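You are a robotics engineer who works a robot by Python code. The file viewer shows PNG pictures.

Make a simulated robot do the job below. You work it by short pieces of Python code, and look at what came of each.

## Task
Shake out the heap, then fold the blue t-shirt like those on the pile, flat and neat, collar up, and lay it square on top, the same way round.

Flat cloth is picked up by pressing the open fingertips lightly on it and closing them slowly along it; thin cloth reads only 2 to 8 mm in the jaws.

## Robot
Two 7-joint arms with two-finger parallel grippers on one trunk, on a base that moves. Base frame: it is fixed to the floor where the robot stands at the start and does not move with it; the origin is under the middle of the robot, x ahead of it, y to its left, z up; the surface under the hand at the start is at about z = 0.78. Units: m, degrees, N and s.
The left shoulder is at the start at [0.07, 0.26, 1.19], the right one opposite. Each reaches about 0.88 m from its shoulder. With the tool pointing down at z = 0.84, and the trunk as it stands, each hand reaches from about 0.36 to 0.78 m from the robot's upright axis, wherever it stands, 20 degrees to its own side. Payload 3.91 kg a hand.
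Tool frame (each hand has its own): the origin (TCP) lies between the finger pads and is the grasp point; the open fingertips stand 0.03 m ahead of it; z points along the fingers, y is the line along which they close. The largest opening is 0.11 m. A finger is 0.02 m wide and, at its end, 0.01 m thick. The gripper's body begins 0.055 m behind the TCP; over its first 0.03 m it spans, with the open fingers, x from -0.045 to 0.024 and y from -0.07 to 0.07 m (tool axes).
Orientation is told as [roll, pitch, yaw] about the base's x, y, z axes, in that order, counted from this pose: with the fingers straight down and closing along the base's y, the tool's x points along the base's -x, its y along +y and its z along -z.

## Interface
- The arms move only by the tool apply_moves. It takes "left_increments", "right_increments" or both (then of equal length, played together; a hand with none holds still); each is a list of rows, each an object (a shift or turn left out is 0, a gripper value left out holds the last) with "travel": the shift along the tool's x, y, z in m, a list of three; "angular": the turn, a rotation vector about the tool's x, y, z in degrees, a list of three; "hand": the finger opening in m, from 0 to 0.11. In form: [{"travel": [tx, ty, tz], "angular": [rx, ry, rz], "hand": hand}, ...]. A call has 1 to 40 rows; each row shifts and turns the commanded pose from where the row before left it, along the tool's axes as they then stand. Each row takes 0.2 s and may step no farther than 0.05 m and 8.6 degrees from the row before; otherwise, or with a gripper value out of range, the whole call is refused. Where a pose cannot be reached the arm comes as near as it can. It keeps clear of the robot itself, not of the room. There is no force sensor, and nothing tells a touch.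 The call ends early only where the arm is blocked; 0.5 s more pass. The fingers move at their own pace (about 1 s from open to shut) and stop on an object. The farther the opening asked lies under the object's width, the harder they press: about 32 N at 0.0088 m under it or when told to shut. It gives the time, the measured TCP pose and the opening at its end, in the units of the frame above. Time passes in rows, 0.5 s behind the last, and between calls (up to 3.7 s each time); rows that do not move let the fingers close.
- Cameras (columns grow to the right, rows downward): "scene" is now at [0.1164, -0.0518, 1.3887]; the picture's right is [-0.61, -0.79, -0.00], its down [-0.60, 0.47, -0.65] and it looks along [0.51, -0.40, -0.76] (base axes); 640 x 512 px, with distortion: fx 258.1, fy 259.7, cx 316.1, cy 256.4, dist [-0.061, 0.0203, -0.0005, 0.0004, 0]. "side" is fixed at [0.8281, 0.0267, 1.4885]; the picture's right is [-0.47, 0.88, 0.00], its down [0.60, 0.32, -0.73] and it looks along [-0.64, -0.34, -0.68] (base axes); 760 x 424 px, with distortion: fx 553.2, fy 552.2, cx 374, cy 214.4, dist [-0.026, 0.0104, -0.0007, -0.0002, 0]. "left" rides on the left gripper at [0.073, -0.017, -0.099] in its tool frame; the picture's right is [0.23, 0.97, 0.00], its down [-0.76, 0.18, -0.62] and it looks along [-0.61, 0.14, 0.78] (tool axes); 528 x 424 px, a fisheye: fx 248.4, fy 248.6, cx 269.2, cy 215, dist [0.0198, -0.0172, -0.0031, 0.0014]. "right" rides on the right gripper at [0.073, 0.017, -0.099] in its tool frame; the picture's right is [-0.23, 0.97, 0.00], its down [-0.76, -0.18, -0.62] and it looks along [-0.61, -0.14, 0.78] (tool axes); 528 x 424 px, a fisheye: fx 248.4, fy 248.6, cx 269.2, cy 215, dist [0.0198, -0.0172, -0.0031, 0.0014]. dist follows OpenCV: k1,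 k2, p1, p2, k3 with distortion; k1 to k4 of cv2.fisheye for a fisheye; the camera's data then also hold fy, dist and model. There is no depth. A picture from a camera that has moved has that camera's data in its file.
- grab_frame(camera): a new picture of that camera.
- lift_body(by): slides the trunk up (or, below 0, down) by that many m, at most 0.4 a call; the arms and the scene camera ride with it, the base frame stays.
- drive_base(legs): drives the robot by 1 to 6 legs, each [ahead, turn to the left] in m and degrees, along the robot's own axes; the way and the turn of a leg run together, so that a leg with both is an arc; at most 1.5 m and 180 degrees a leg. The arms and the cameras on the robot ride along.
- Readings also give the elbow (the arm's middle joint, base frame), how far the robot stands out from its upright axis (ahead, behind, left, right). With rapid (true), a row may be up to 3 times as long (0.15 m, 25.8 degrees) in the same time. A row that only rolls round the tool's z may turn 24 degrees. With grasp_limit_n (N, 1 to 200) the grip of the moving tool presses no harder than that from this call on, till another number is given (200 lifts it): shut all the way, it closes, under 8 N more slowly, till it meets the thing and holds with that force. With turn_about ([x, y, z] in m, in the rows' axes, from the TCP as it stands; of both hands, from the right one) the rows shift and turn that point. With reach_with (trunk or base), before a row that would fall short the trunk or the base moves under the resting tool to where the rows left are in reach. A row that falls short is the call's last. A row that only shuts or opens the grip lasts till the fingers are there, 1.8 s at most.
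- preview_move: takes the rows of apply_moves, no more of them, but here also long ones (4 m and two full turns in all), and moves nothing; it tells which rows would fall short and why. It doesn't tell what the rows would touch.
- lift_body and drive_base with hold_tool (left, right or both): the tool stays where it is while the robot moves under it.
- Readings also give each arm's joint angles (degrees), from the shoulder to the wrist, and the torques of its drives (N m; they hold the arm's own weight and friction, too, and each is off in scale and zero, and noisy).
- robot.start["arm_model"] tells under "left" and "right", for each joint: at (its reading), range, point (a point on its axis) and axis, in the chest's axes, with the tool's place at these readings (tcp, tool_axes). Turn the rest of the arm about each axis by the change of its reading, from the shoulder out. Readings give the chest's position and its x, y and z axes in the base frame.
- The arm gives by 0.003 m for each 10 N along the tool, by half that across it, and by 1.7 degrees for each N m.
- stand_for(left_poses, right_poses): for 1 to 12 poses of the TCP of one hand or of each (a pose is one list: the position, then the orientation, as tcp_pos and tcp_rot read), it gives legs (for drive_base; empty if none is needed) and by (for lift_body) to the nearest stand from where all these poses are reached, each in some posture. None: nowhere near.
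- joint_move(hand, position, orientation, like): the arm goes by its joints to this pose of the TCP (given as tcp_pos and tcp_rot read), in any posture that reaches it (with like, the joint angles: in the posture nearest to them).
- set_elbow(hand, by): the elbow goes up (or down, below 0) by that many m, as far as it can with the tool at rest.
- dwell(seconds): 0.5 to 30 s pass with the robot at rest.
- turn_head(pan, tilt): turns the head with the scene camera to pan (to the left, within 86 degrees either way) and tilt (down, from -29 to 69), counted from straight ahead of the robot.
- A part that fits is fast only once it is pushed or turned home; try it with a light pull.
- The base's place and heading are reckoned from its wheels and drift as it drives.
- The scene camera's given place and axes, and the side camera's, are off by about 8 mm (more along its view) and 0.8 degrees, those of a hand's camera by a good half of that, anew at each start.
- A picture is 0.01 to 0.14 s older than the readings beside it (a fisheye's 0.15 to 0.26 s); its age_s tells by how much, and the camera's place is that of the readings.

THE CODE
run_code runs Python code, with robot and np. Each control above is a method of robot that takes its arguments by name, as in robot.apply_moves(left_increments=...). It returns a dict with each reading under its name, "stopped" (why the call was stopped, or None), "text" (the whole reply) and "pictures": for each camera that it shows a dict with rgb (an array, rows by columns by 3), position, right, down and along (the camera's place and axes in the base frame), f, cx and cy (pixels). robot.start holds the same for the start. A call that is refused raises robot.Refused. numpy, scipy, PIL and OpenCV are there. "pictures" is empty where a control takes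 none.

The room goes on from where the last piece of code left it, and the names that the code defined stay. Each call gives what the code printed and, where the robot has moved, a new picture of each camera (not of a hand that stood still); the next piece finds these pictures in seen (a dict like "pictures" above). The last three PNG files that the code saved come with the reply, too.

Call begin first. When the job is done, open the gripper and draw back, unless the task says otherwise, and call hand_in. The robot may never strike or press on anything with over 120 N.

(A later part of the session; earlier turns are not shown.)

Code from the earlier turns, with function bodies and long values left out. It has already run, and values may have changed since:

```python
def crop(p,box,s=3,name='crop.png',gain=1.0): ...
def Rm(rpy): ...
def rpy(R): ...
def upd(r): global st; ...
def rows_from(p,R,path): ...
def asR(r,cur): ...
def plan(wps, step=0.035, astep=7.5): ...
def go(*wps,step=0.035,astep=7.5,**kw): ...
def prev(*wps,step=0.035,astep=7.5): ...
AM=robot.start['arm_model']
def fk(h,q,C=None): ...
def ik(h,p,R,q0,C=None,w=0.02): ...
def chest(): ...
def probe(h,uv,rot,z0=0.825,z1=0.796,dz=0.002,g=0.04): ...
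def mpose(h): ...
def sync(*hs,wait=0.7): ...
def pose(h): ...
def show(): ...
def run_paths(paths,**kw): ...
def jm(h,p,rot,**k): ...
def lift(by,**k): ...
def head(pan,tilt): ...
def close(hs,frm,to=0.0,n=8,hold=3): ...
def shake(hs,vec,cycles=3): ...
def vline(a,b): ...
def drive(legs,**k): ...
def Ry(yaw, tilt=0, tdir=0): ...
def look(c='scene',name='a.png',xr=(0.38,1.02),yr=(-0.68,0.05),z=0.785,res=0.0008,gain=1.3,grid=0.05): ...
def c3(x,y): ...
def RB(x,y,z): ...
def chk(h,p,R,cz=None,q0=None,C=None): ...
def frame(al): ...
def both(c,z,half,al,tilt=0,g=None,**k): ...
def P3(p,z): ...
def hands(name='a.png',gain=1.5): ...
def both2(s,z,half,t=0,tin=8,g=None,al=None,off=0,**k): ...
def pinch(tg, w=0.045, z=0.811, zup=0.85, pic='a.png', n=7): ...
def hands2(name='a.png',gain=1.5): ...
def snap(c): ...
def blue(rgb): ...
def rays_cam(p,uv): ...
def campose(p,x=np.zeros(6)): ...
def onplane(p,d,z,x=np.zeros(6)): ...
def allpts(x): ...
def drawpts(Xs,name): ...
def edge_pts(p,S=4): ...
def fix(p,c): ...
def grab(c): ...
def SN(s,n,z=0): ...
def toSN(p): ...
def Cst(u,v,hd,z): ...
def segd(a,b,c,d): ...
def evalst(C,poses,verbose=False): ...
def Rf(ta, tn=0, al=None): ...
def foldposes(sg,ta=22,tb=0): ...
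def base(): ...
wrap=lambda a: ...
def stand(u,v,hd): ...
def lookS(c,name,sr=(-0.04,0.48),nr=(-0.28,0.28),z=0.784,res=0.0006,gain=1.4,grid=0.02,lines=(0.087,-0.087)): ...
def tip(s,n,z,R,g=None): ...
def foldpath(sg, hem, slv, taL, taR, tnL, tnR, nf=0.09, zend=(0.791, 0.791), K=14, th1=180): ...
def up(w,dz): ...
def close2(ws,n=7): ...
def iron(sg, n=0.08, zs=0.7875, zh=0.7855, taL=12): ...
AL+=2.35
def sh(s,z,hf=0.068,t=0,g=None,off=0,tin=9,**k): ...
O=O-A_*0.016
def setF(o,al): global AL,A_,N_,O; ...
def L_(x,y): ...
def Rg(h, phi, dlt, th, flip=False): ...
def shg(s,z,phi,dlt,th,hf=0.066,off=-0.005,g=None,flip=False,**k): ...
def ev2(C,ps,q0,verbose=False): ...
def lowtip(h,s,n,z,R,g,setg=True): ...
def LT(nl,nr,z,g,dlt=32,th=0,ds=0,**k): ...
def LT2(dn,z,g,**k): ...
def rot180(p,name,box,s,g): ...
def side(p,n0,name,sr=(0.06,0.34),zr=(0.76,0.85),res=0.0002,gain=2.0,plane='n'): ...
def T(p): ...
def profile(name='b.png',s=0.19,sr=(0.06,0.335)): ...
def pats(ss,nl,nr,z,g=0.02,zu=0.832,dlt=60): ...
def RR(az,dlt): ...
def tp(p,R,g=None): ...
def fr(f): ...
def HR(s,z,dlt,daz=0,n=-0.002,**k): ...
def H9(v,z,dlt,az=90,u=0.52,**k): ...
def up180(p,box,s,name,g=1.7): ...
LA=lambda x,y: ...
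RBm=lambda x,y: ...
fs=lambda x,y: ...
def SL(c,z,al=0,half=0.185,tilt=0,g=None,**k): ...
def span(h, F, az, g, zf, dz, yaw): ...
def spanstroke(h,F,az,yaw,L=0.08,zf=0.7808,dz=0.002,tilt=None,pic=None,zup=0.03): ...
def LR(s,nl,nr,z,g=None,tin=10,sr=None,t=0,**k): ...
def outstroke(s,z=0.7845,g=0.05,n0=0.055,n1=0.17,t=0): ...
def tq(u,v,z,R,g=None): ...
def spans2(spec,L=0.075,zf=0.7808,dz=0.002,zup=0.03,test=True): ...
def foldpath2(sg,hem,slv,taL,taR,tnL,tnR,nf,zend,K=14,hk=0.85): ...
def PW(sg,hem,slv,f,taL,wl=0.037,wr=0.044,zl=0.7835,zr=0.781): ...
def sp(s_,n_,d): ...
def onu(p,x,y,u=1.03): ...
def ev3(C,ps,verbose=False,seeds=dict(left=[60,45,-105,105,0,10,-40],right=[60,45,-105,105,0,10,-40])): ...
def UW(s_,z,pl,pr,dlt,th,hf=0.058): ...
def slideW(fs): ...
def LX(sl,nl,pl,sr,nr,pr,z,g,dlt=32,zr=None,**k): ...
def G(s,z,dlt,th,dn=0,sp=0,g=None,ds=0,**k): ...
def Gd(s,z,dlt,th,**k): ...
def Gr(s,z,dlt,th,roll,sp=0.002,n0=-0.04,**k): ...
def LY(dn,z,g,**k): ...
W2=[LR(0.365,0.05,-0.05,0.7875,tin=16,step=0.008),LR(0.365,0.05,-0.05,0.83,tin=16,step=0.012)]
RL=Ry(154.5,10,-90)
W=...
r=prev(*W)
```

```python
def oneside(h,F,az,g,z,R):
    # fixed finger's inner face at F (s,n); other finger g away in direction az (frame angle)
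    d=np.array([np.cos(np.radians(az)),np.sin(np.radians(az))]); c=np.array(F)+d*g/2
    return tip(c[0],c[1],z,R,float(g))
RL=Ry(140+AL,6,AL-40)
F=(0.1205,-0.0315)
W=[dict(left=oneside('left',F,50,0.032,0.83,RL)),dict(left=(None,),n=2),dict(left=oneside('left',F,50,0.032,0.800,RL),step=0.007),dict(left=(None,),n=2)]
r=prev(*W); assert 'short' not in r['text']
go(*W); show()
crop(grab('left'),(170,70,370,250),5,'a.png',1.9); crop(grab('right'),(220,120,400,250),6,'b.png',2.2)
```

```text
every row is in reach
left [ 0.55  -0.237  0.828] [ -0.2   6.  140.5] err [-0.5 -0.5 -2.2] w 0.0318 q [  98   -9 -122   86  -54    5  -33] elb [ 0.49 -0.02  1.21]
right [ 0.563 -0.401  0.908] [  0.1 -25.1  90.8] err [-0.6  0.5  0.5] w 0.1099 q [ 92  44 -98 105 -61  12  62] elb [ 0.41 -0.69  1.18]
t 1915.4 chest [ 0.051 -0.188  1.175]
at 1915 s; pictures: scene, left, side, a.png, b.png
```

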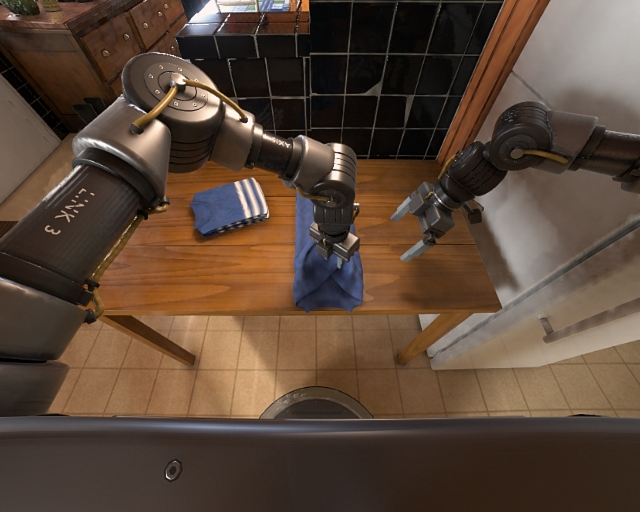

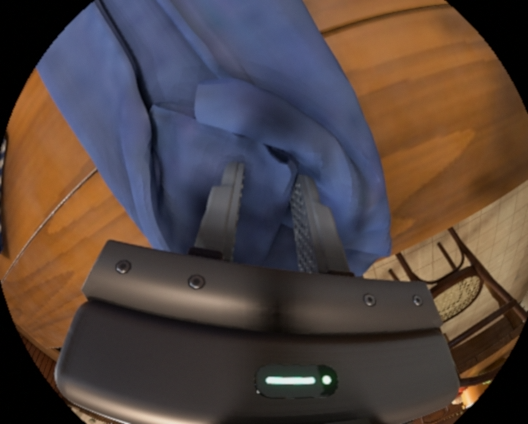

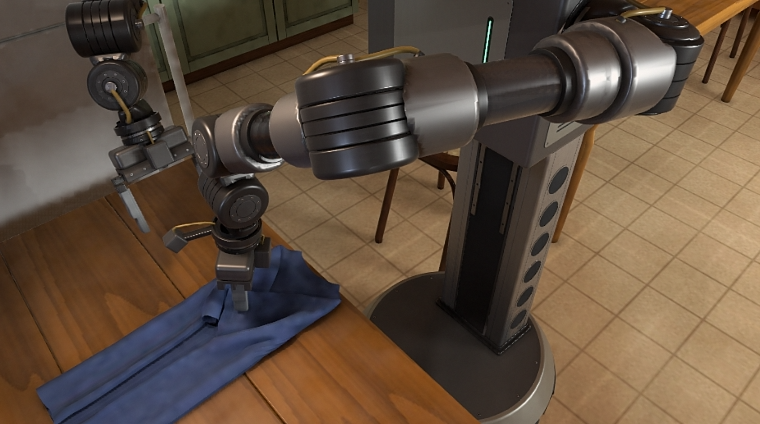

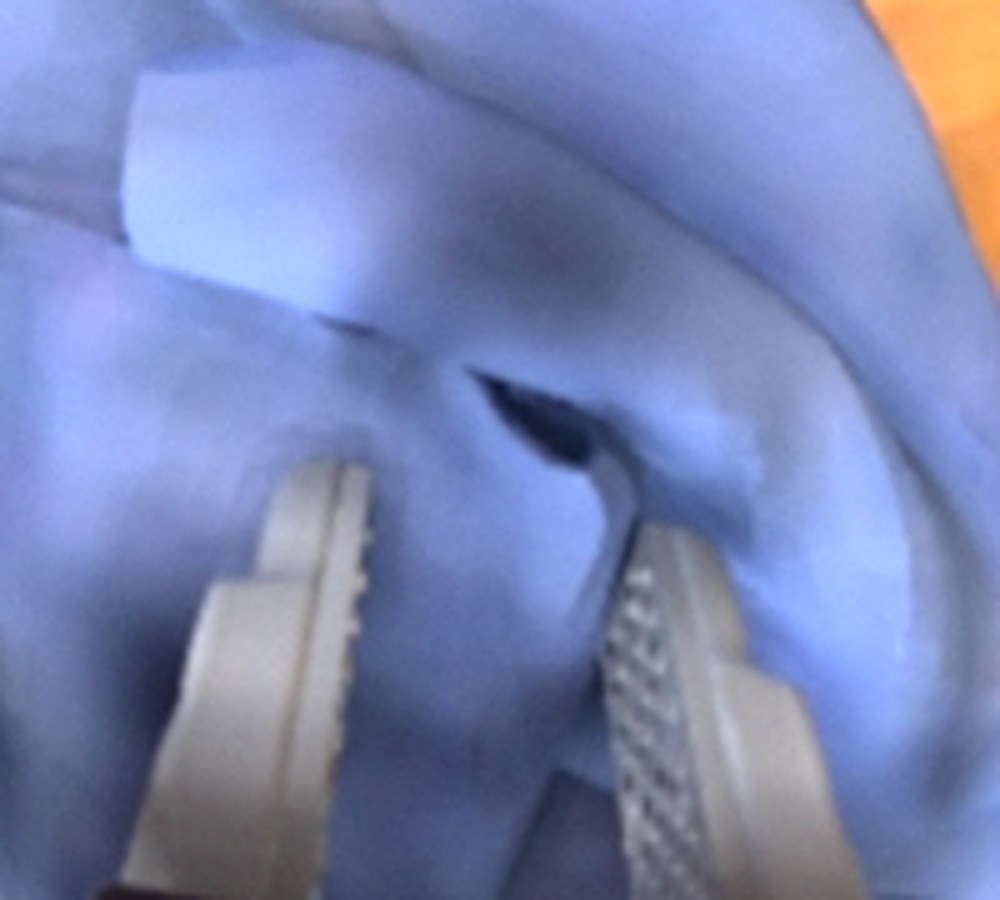

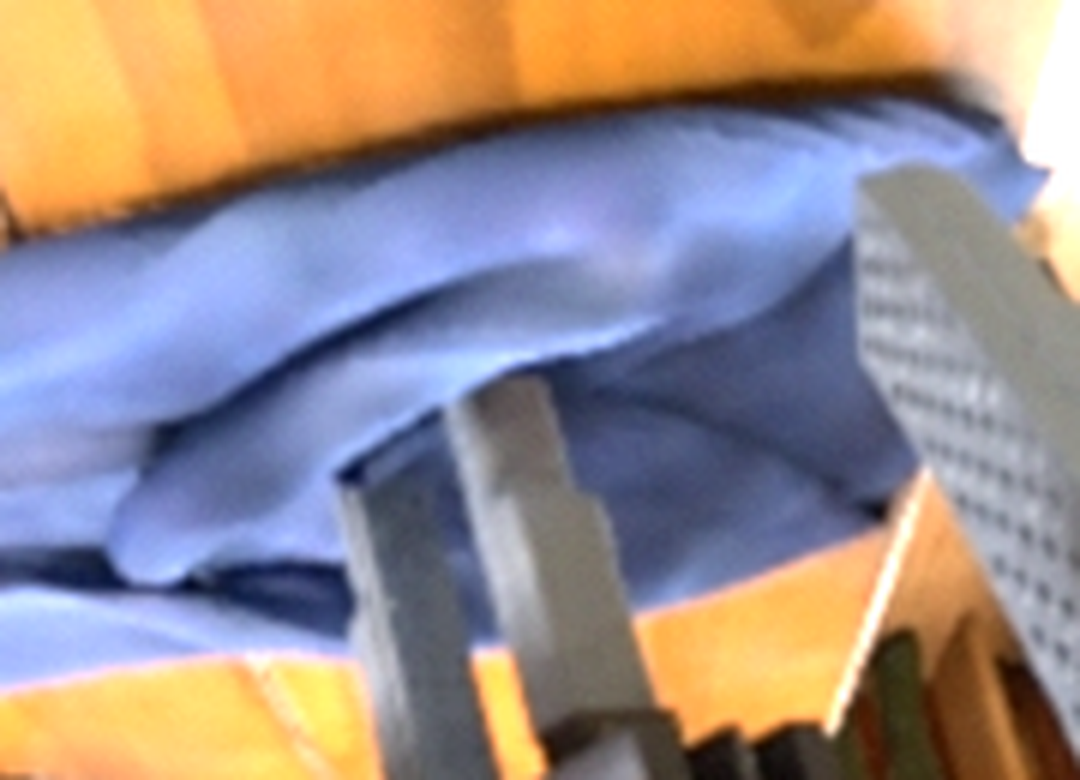

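```python
d50=np.array([np.cos(np.radians(50)),np.sin(np.radians(50))])
W=[dict(left=oneside('left',F,50,0.032,0.7965,RL),step=0.004)]
for i,g in enumerate([0.028,0.024,0.020,0.016,0.012,0.008,0.004,0.0]):
    W.append(dict(left=oneside('left',np.array(F)+d50*0.008*(i+1)/8,50,g,0.7965,RL)))
go(*W,dict(left=(None,None,0.0),n=3)); show()
crop(grab('left'),(170,70,370,250),5,'a.png',1.9)
go(dict(left=tip(0.122,-0.018,0.84,RL),step=0.008),dict(left=(None,),n=2)); show()
crop(grab('left'),(120,20,400,250),4,'b.png',1.9); crop(grab('right'),(200,110,410,280),5.5,'c.png',2.2)
```

```text
left [ 0.546 -0.243  0.825] [ -0.1   6.  140.5] err [ 0.1 -0.3 -1.4] w 0.0024 q [  98  -10 -123   86  -53    6  -32] elb [ 0.49 -0.03  1.21]
right [ 0.563 -0.401  0.908] [  0.1 -25.1  90.8] err [-0.5  0.6  0.6] w 0.1099 q [ 92  44 -98 105 -61  12  62] elb [ 0.41 -0.69  1.18]
t 1917.9 chest [ 0.052 -0.188  1.174]
left [ 0.541 -0.235  0.869] [ -0.2   6.  140.5] err [-0.4 -0.1 -0.7] w 0.0024 q [ 103   -8 -119   91  -56    8  -29] elb [ 0.49 -0.01  1.24]
right [ 0.563 -0.401  0.908] [  0.1 -25.1  90.8] err [-0.6  0.5  0.5] w 0.1099 q [ 92  44 -98 105 -61  12  62] elb [ 0.41 -0.69  1.18]
t 1919.6 chest [ 0.052 -0.188  1.174]
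at 1920 s; pictures: scene, left, side, a.png, b.png, c.png
```

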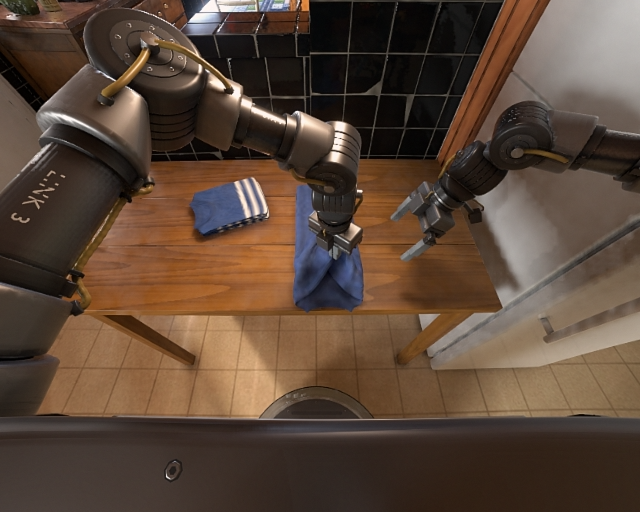

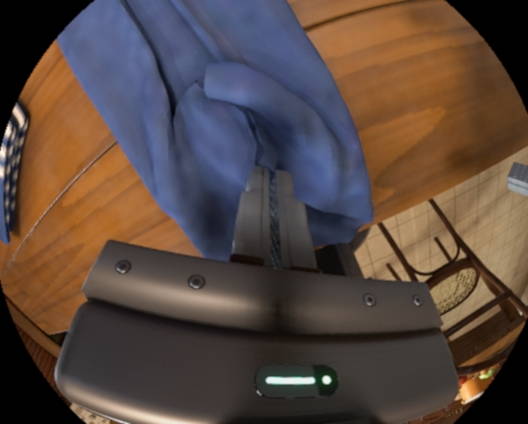

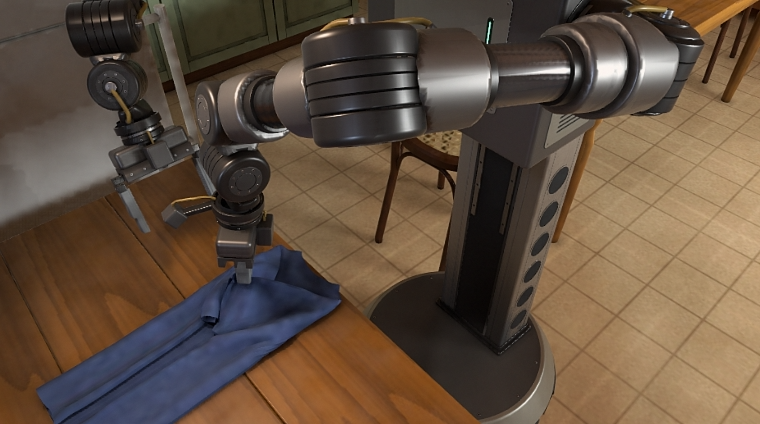

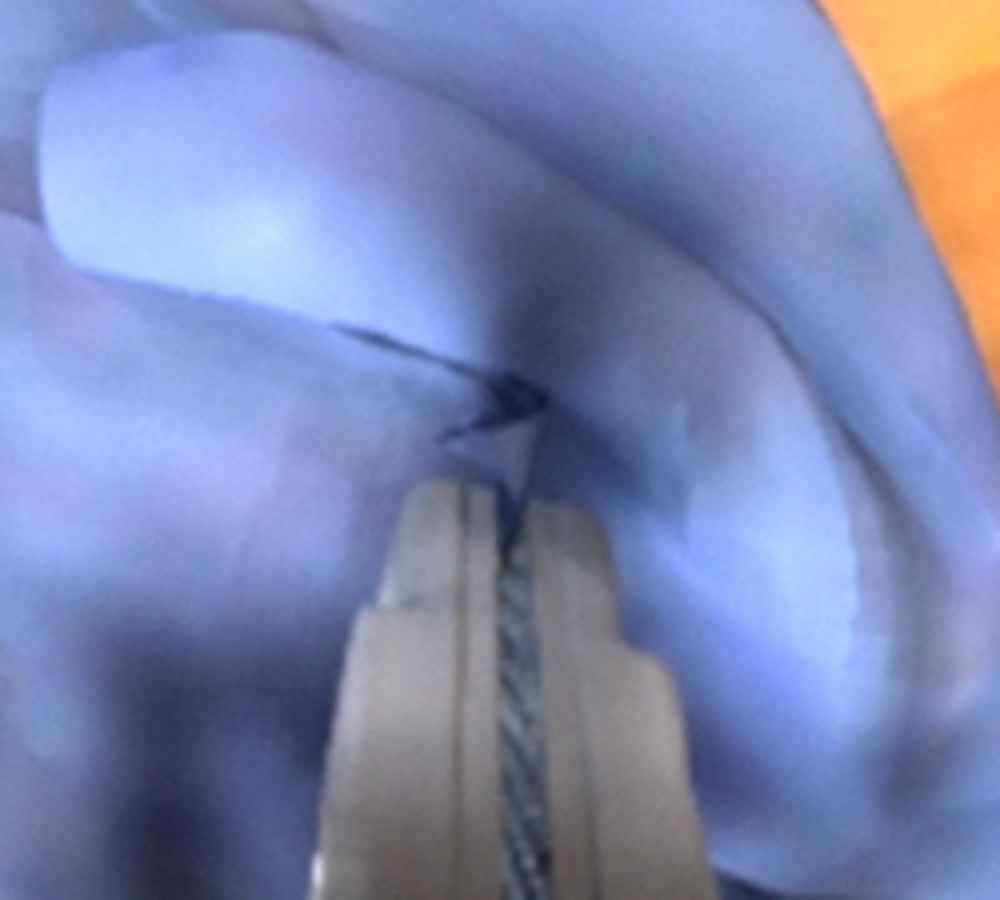

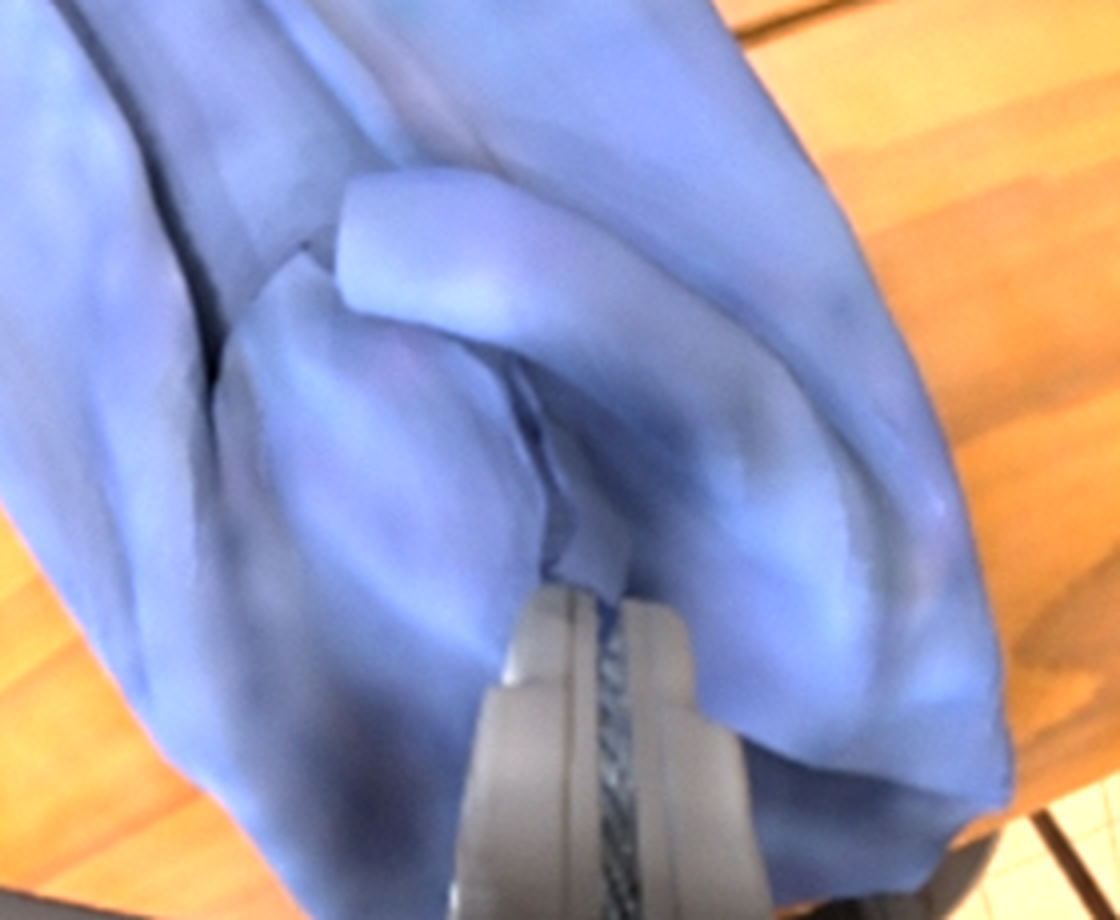

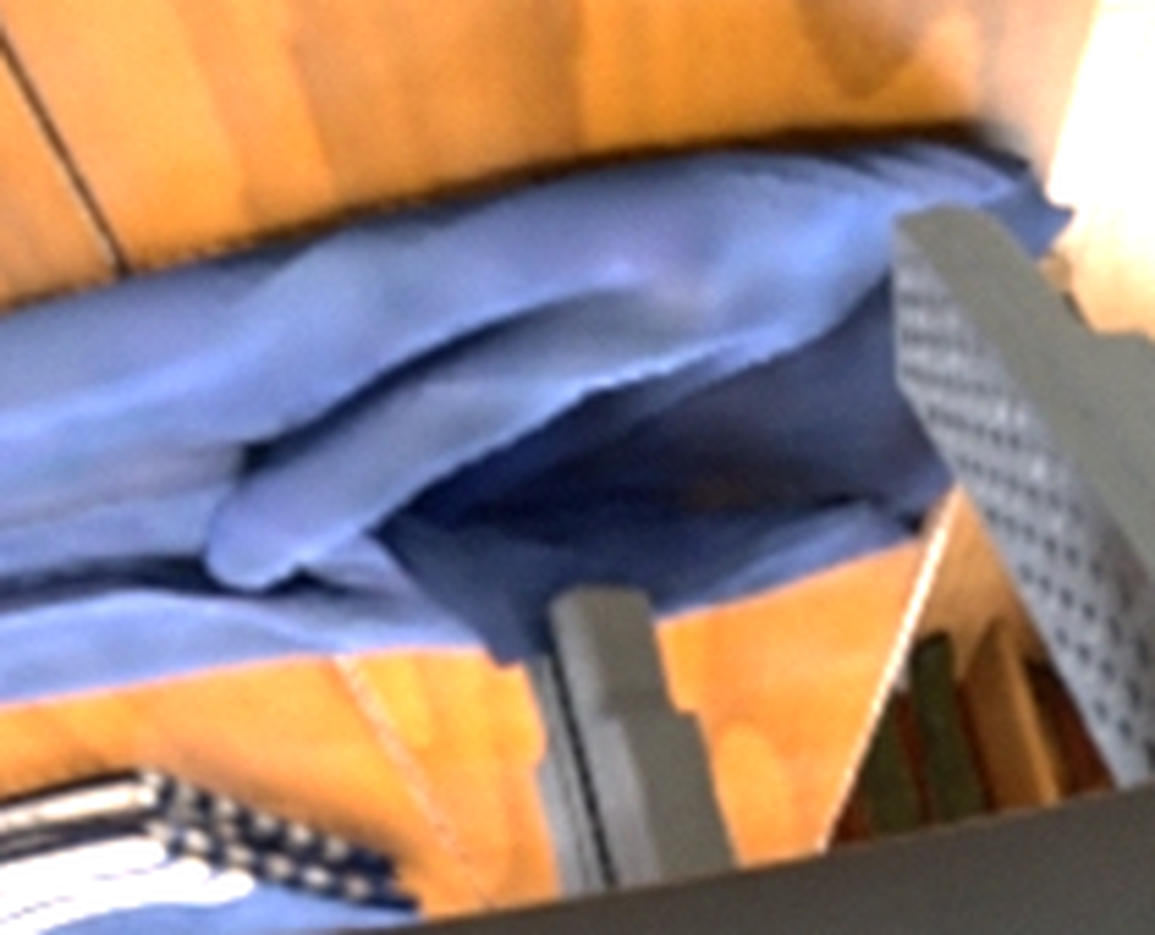

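```python
RL2=Ry(140+AL,18,AL-90)
W=[dict(left=tip(0.11,0.01,0.885,RL)),dict(left=tip(0.10,0.06,0.915,RL2)),dict(left=tip(0.10,0.12,0.912,RL2))]
r=prev(*W); assert 'short' not in r['text']
go(*W,dict(left=(None,),n=2),step=0.012); show()
RR1=Ry(AL+90,15,AL+90)
go(dict(right=tip(0.14,-0.06,0.875,RR1,0.11)),dict(right=(None,),n=3)); show()
b=lookS('right','b.png',sr=(0.0,0.26),nr=(-0.11,0.13),res=0.00027,gain=2.0,z=0.80,grid=0.01)
c=lookS('scene','c.png',sr=(-0.02,0.3),nr=(-0.14,0.2),res=0.0004,z=0.80)
```

```text
every row is in reach
left [ 0.521 -0.09   0.938] [ 14.   11.2 142. ] err [ 0.2  0.2 -2.2] w 0.0024 q [ 109   25 -115  116  -50    8  -38] elb [0.46 0.2  1.28]
right [ 0.563 -0.402  0.908] [  0.1 -25.1  90.8] err [-0.5  0.4  0.5] w 0.1099 q [ 92  44 -98 105 -61  12  62] elb [ 0.41 -0.69  1.18]
t 1923.6 chest [ 0.052 -0.189  1.173]
left [ 0.521 -0.09   0.938] [ 14.   11.2 142. ] err [ 0.5  0.  -2.6] w 0.0024 q [ 108   25 -116  116  -49    7  -38] elb [0.46 0.21 1.28]
right [ 0.561 -0.287  0.902] [  0.2 -15.1  90.6] err [-1.9 -0.2 -2.4] w 0.1099 q [ 92  23 -99 102 -67   4  78] elb [ 0.48 -0.57  1.19]
t 1925.5 chest [ 0.051 -0.189  1.183]
at 1925 s; pictures: scene, right, left, side, b.png, c.png
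```

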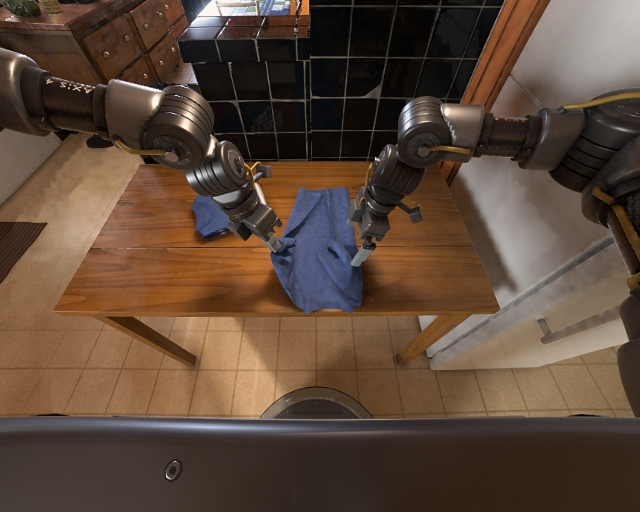

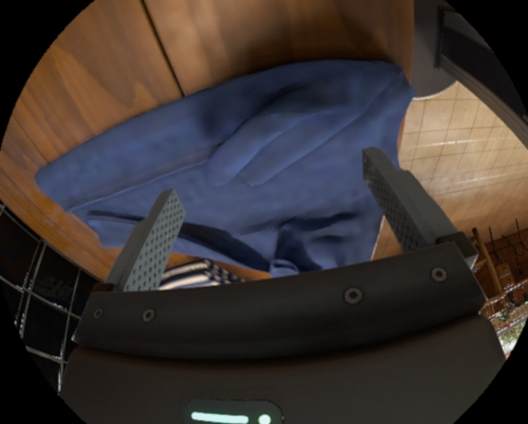

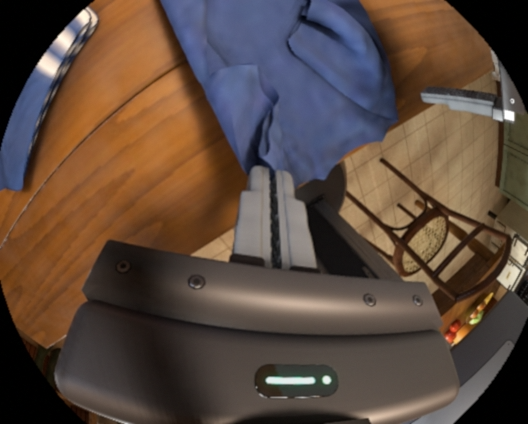

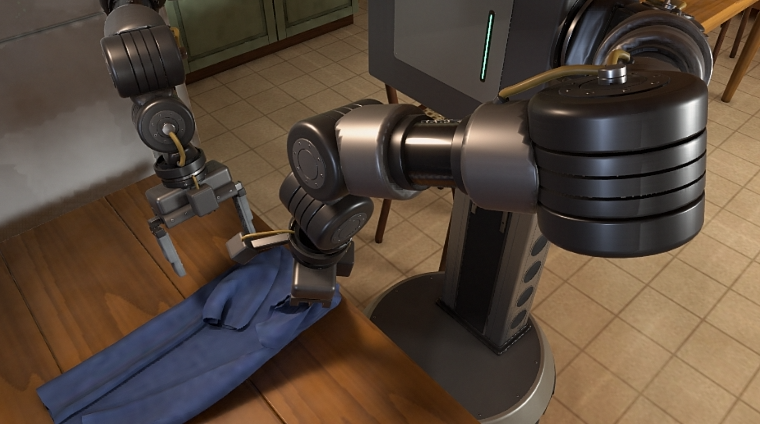

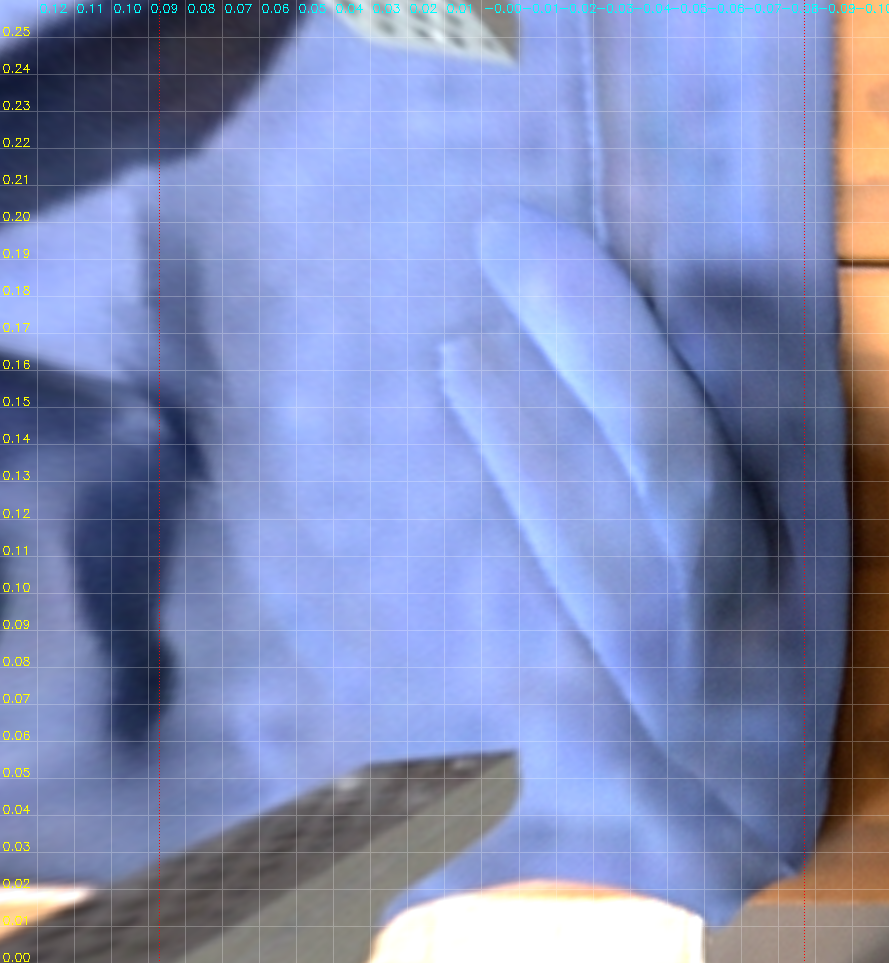

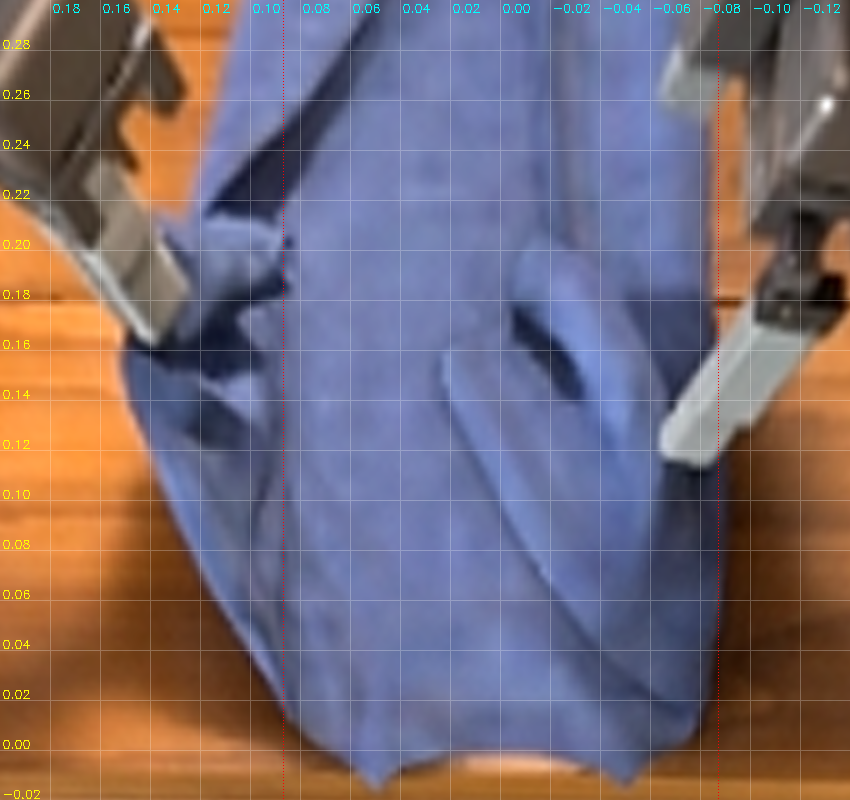

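```python
print(np.array(AM['right']['range']).tolist())
RL3=Ry(140+AL,28,AL-90)
RRa=Ry(30+AL,12,AL+30)
W=[dict(left=tip(0.10,0.16,0.895,RL3),right=tip(0.14,0.0,0.86,Ry(60,14,60),0.04)),dict(right=tip(0.143,0.005,0.835,RRa,0.036))]
r=prev(*W,dict(right=tip(0.143,0.005,0.79,RRa)),dict(right=tip(0.098,0.068,0.80,Ry(63,18,63))))
if 'short' not in r['text']:
    go(*W,dict(left=(None,),n=3),step=0.015); show()
    b=lookS('right','b.png',sr=(0.06,0.24),nr=(-0.09,0.09),res=0.0002,gain=2.0,z=0.795,grid=0.01)
    a=lookS('left','a.png',sr=(0.06,0.24),nr=(-0.09,0.09),res=0.0002,gain=2.0,z=0.795,grid=0.01)
    print(toSN(a['position']),a['position'][2],toSN(b['position']),b['position'][2])
```

```text
[[-66.0, 170.0], [-23.0, 147.0], [-147.0, 147.0], [2.0, 144.0], [-84.0, 84.0], [-115.0, 115.0], [-172.0, 172.0]]
every row is in reach
left [ 0.521 -0.046  0.92 ] [ 22.1  17.6 144.1] err [ 0.5 -0.5 -1.8] w 0.0024 q [ 103   39 -116  118  -42    6  -50] elb [0.43 0.29 1.23]
right [ 0.557 -0.218  0.864] [  0.  -12.1  30.4] err [-2.4 -0.5 -0. ] w 0.0356 q [  91    8 -104   99  -71  -11  150] elb [ 0.5  -0.47  1.18]
t 1927.9 chest [ 0.05  -0.188  1.18 ]
[0.173 0.19 ] 1.0254341964479055 [ 0.051 -0.028] 0.9360631357028785
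at 1928 s; pictures: scene, right, left, side, b.png, a.png
```

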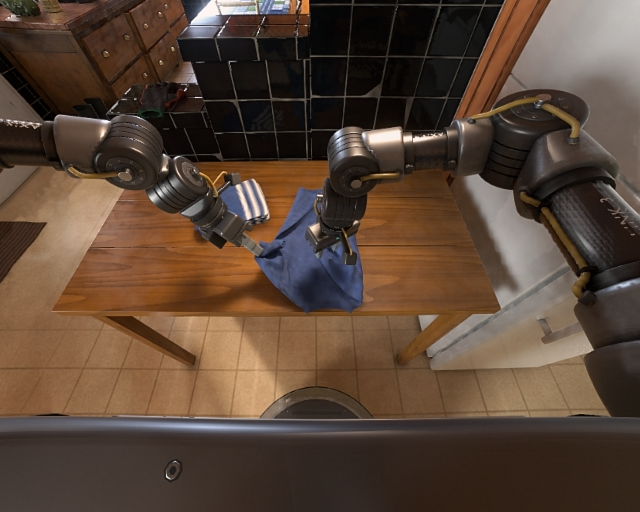

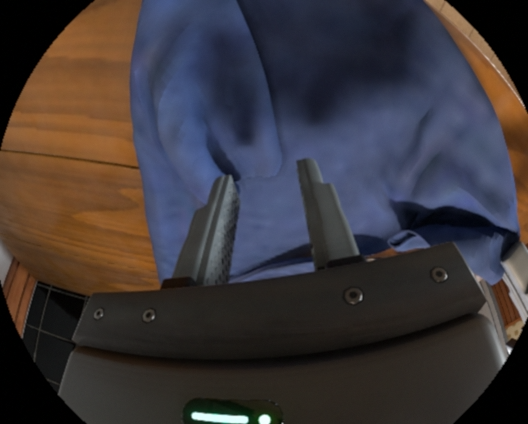

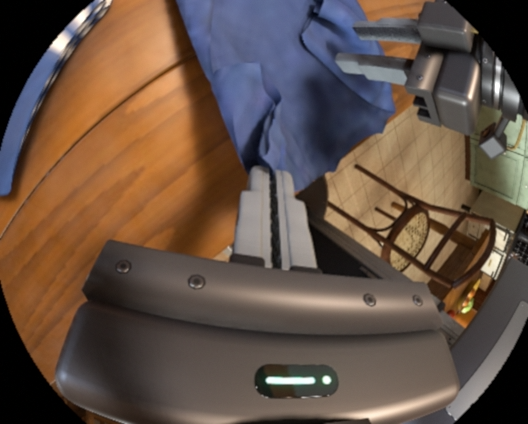

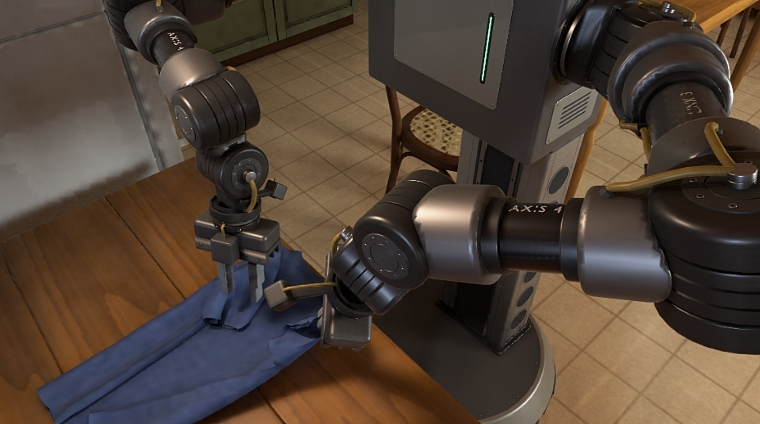

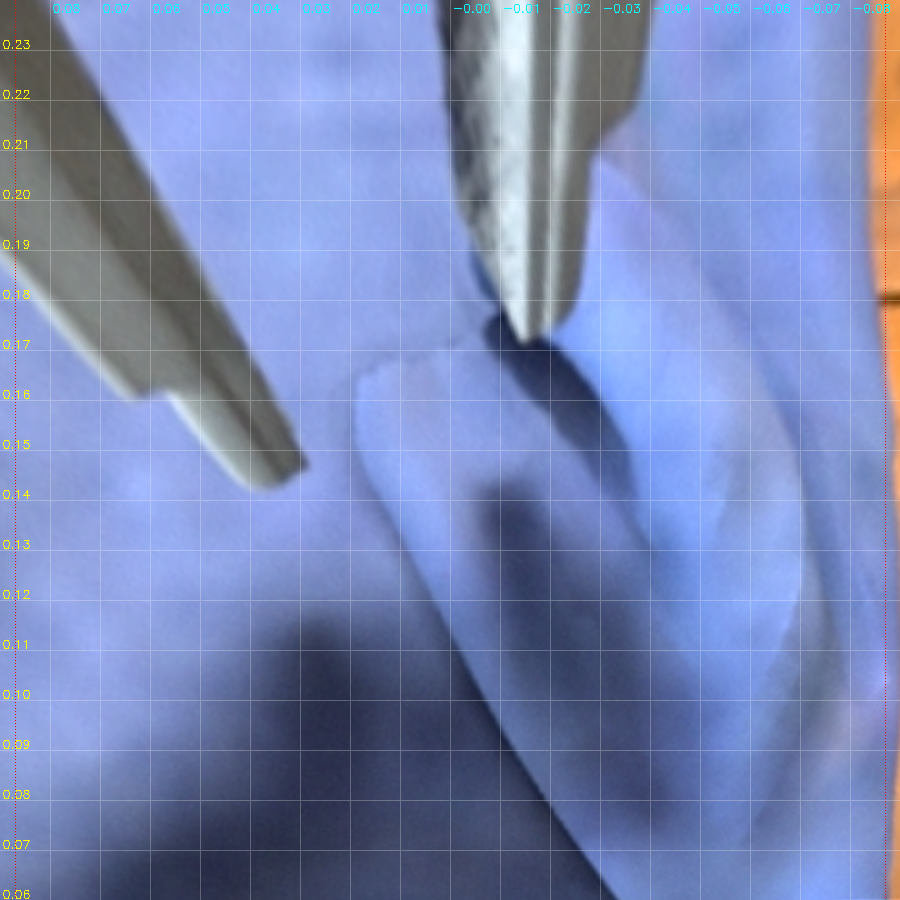

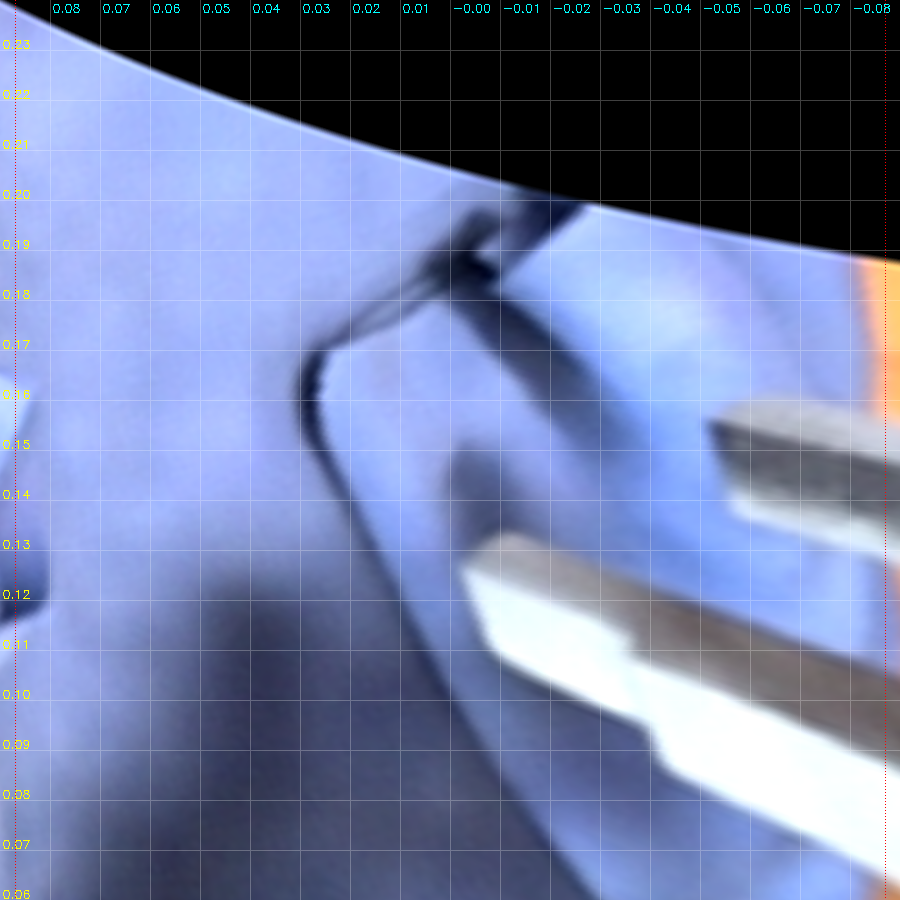

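```python
RRa=Ry(26+AL,7,AL+26)
F=np.array([0.1425,0.025]); az=-64; dd=np.array([np.cos(np.radians(az)),np.sin(np.radians(az))])
W=[dict(right=oneside('right',F,az,0.03,0.81,RRa)),dict(right=(None,),n=1),dict(right=oneside('right',F,az,0.03,0.7868,RRa),step=0.006),dict(right=(None,),n=2)]
r=prev(*W); assert 'short' not in r['text']
go(*W); show()
crop(grab('right'),(160,70,360,250),5,'a.png',2.0)
W=[]
for i,g in enumerate([0.026,0.022,0.018,0.014,0.011,0.008,0.004,0.0]):
    W.append(dict(right=oneside('right',F+dd*0.013*(i+1)/8,az,g,0.7868,RRa)))
go(*W,dict(right=(None,None,0.0),n=3)); show()
go(dict(right=tip(0.145,0.016,0.82,RRa),step=0.008),dict(right=(None,),n=2)); show()
crop(grab('right'),(120,20,400,250),4,'b.png',2.0); crop(grab('left'),(250,0,450,160),5.5,'c.png',2.0)
```

```text
every row is in reach
left [ 0.521 -0.046  0.919] [ 22.1  17.6 144.1] err [ 0.6 -0.  -2. ] w 0.0024 q [ 103   39 -116  118  -42    6  -50] elb [0.43 0.29 1.23]
right [ 0.566 -0.209  0.817] [ 0.1 -6.7 26.7] err [-1.9  0.1  0.7] w 0.0297 q [  86    3 -106   87  -70   -8  146] elb [ 0.49 -0.44  1.15]
t 1929.9 chest [ 0.05  -0.188  1.18 ]
left [ 0.521 -0.046  0.919] [ 22.1  17.6 144.1] err [ 0.5 -0.2 -2. ] w 0.0024 q [ 103   39 -116  118  -42    6  -50] elb [0.43 0.29 1.23]
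right [ 0.566 -0.207  0.817] [-0.1 -6.6 26.7] err [-0.5  0.8 -0.1] w 0.0021 q [  86    3 -106   87  -70   -8  147] elb [ 0.5  -0.44  1.15]
t 1933.5 chest [ 0.05  -0.188  1.18 ]
left [ 0.521 -0.046  0.92 ] [ 22.1  17.6 144.1] err [ 0.4 -0.2 -1.7] w 0.0024 q [ 104   39 -116  118  -43    7  -49] elb [0.43 0.28 1.24]
right [ 0.561 -0.204  0.85 ] [ 0.  -6.8 26.7] err [-2.4  1.2 -0.1] w 0.0021 q [  92    3 -104   91  -72   -5  151] elb [ 0.5  -0.44  1.17]
t 1935.1 chest [ 0.051 -0.188  1.172]
at 1935 s; pictures: scene, right, side, a.png, b.png, c.png
```

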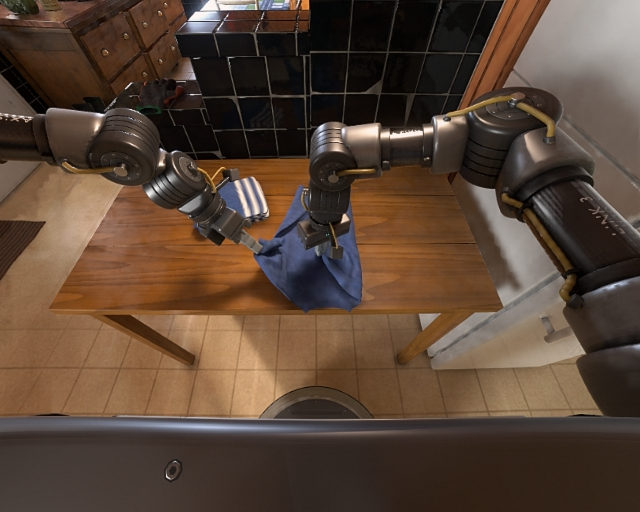

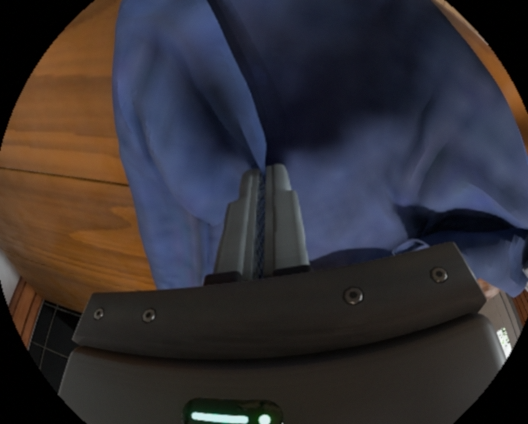

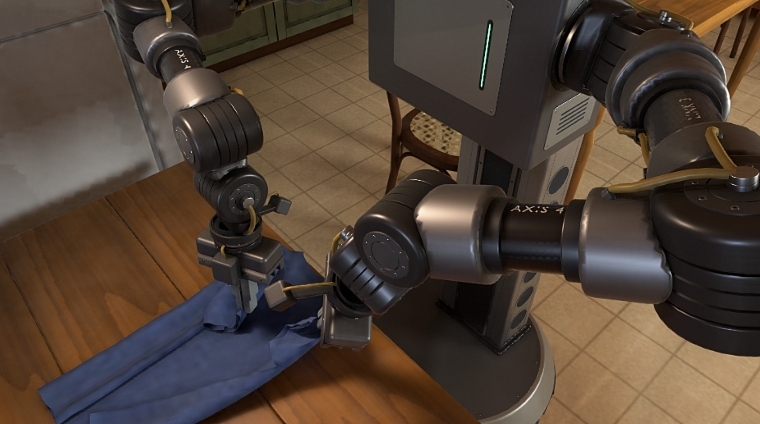

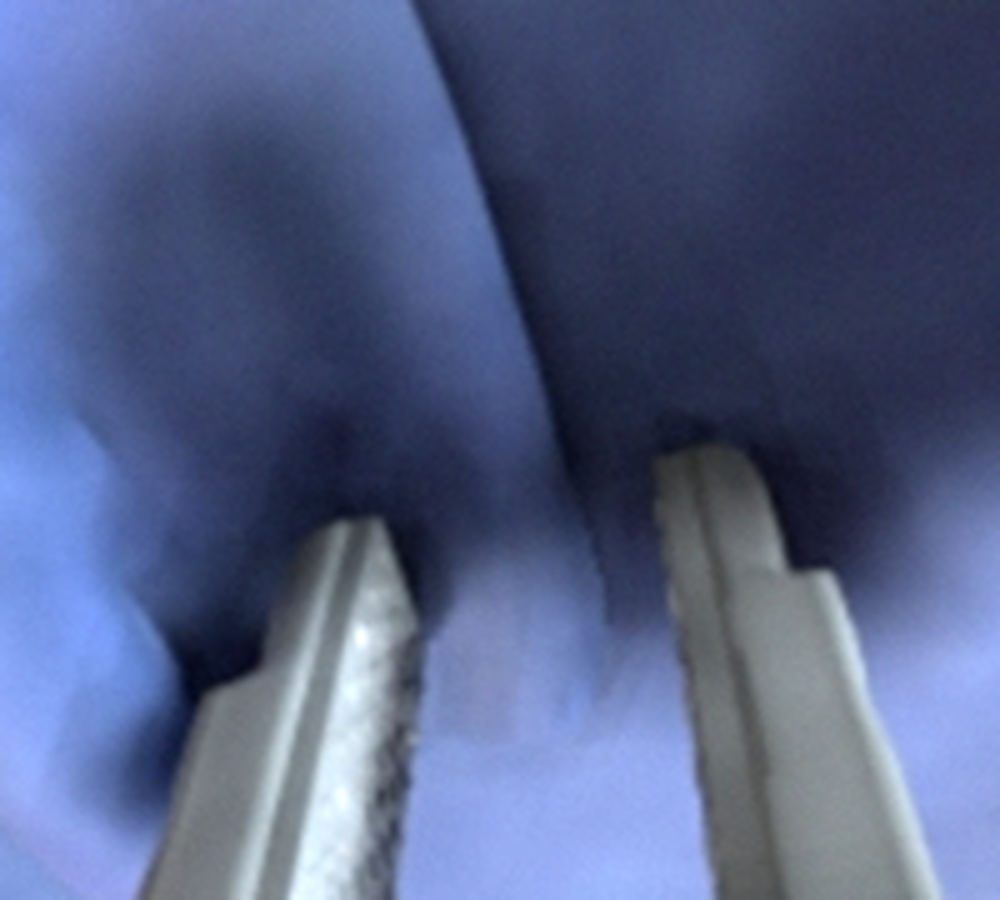

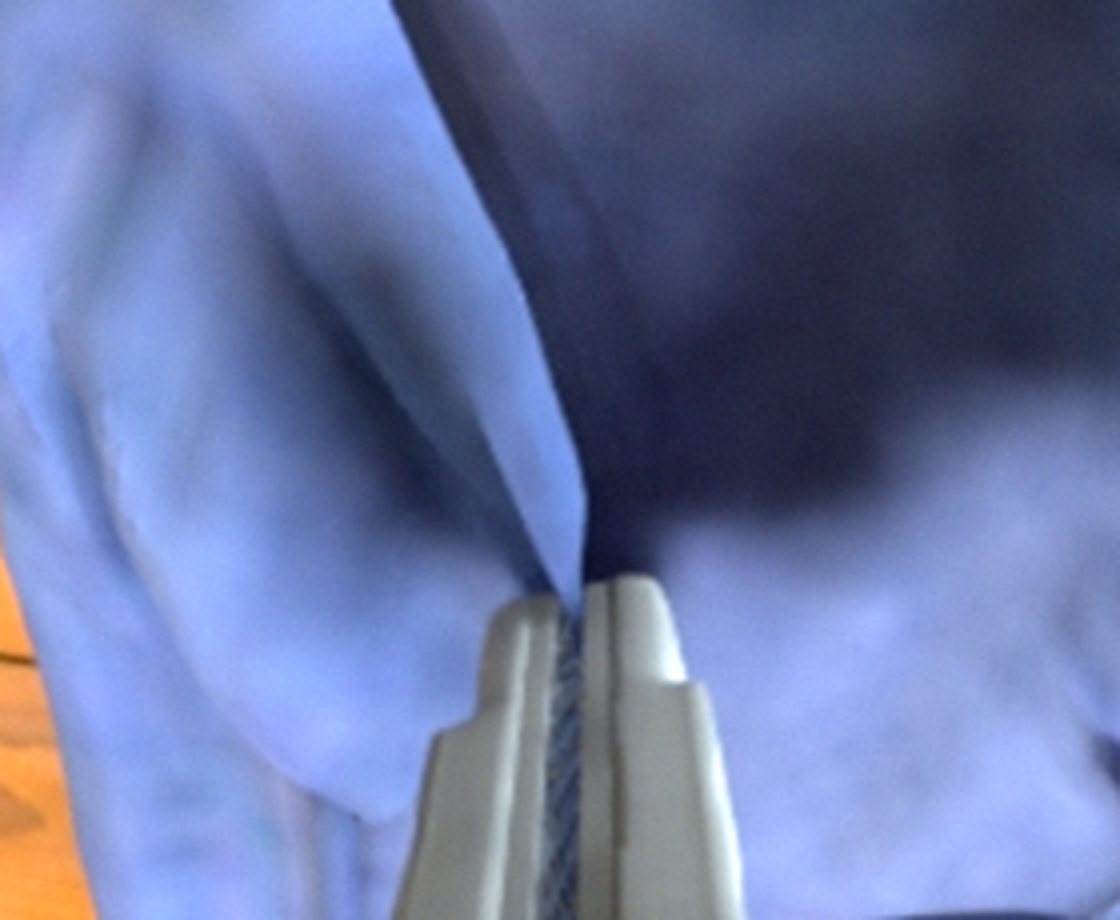

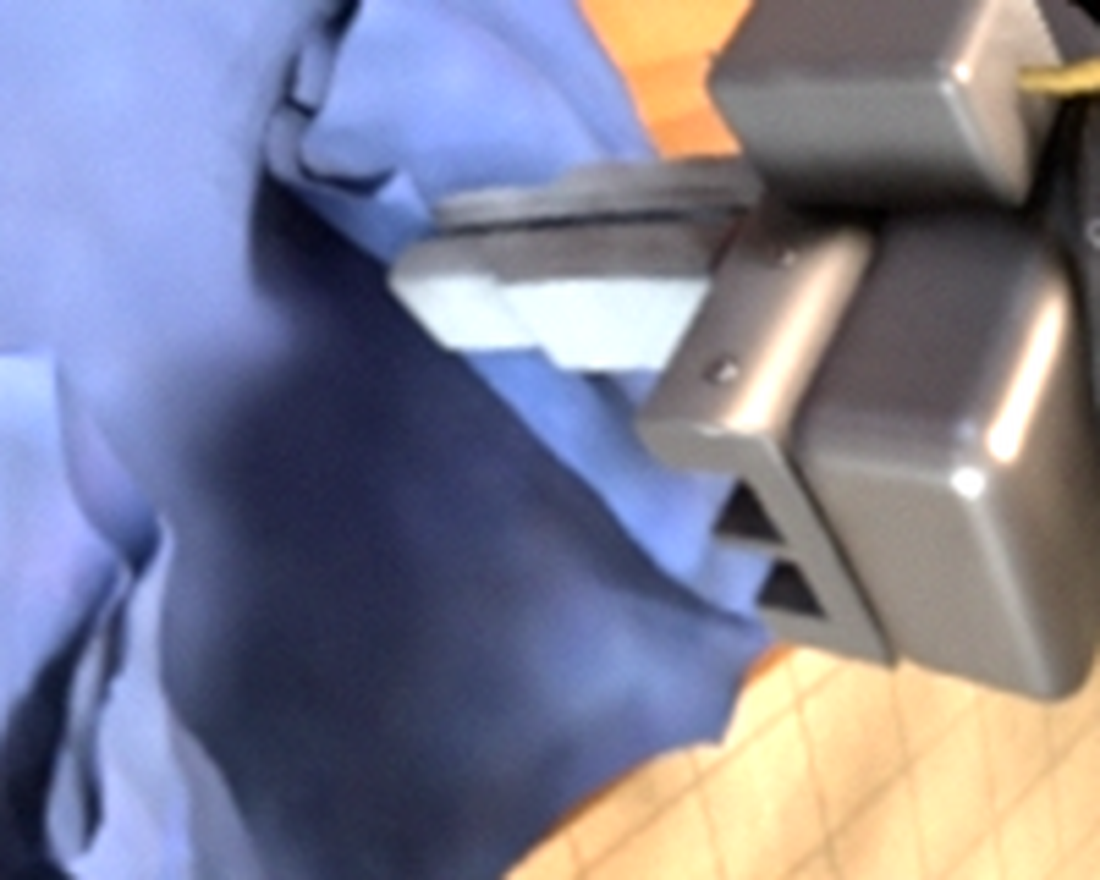

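```python
RRb=Ry(45+AL,12,AL+50); RRc=Ry(62+AL,16,AL+70)
W=[dict(right=tip(0.122,0.03,0.835,RRb)),dict(right=tip(0.098,0.048,0.825,RRc)),dict(right=tip(0.091,0.055,0.808,RRc),step=0.006)]
r=prev(*W); assert 'short' not in r['text']
go(*W,dict(right=(None,),n=2),step=0.008,astep=5); show()
b=lookS('right','b.png',sr=(-0.01,0.26),nr=(-0.12,0.12),res=0.00027,gain=2.2,z=0.792,grid=0.01)
a=lookS('left','a.png',sr=(-0.01,0.26),nr=(-0.12,0.12),res=0.00027,gain=2.0,z=0.792,grid=0.01)
c=lookS('scene','c.png',sr=(-0.02,0.46),nr=(-0.14,0.2),res=0.0005,z=0.79)
```

```text
every row is in reach
left [ 0.521 -0.046  0.919] [ 22.1  17.6 144.1] err [ 0.6 -0.1 -2. ] w 0.0024 q [ 103   39 -116  118  -42    6  -50] elb [0.43 0.29 1.23]
right [ 0.508 -0.169  0.837] [  2.3 -15.7  61.9] err [-1.7  3.2  0.6] w 0.0021 q [  88    6 -105  103  -61  -12  121] elb [ 0.5  -0.46  1.16]
t 1938.3 chest [ 0.051 -0.188  1.176]
at 1938 s; pictures: scene, right, side, b.png, a.png, c.png
```

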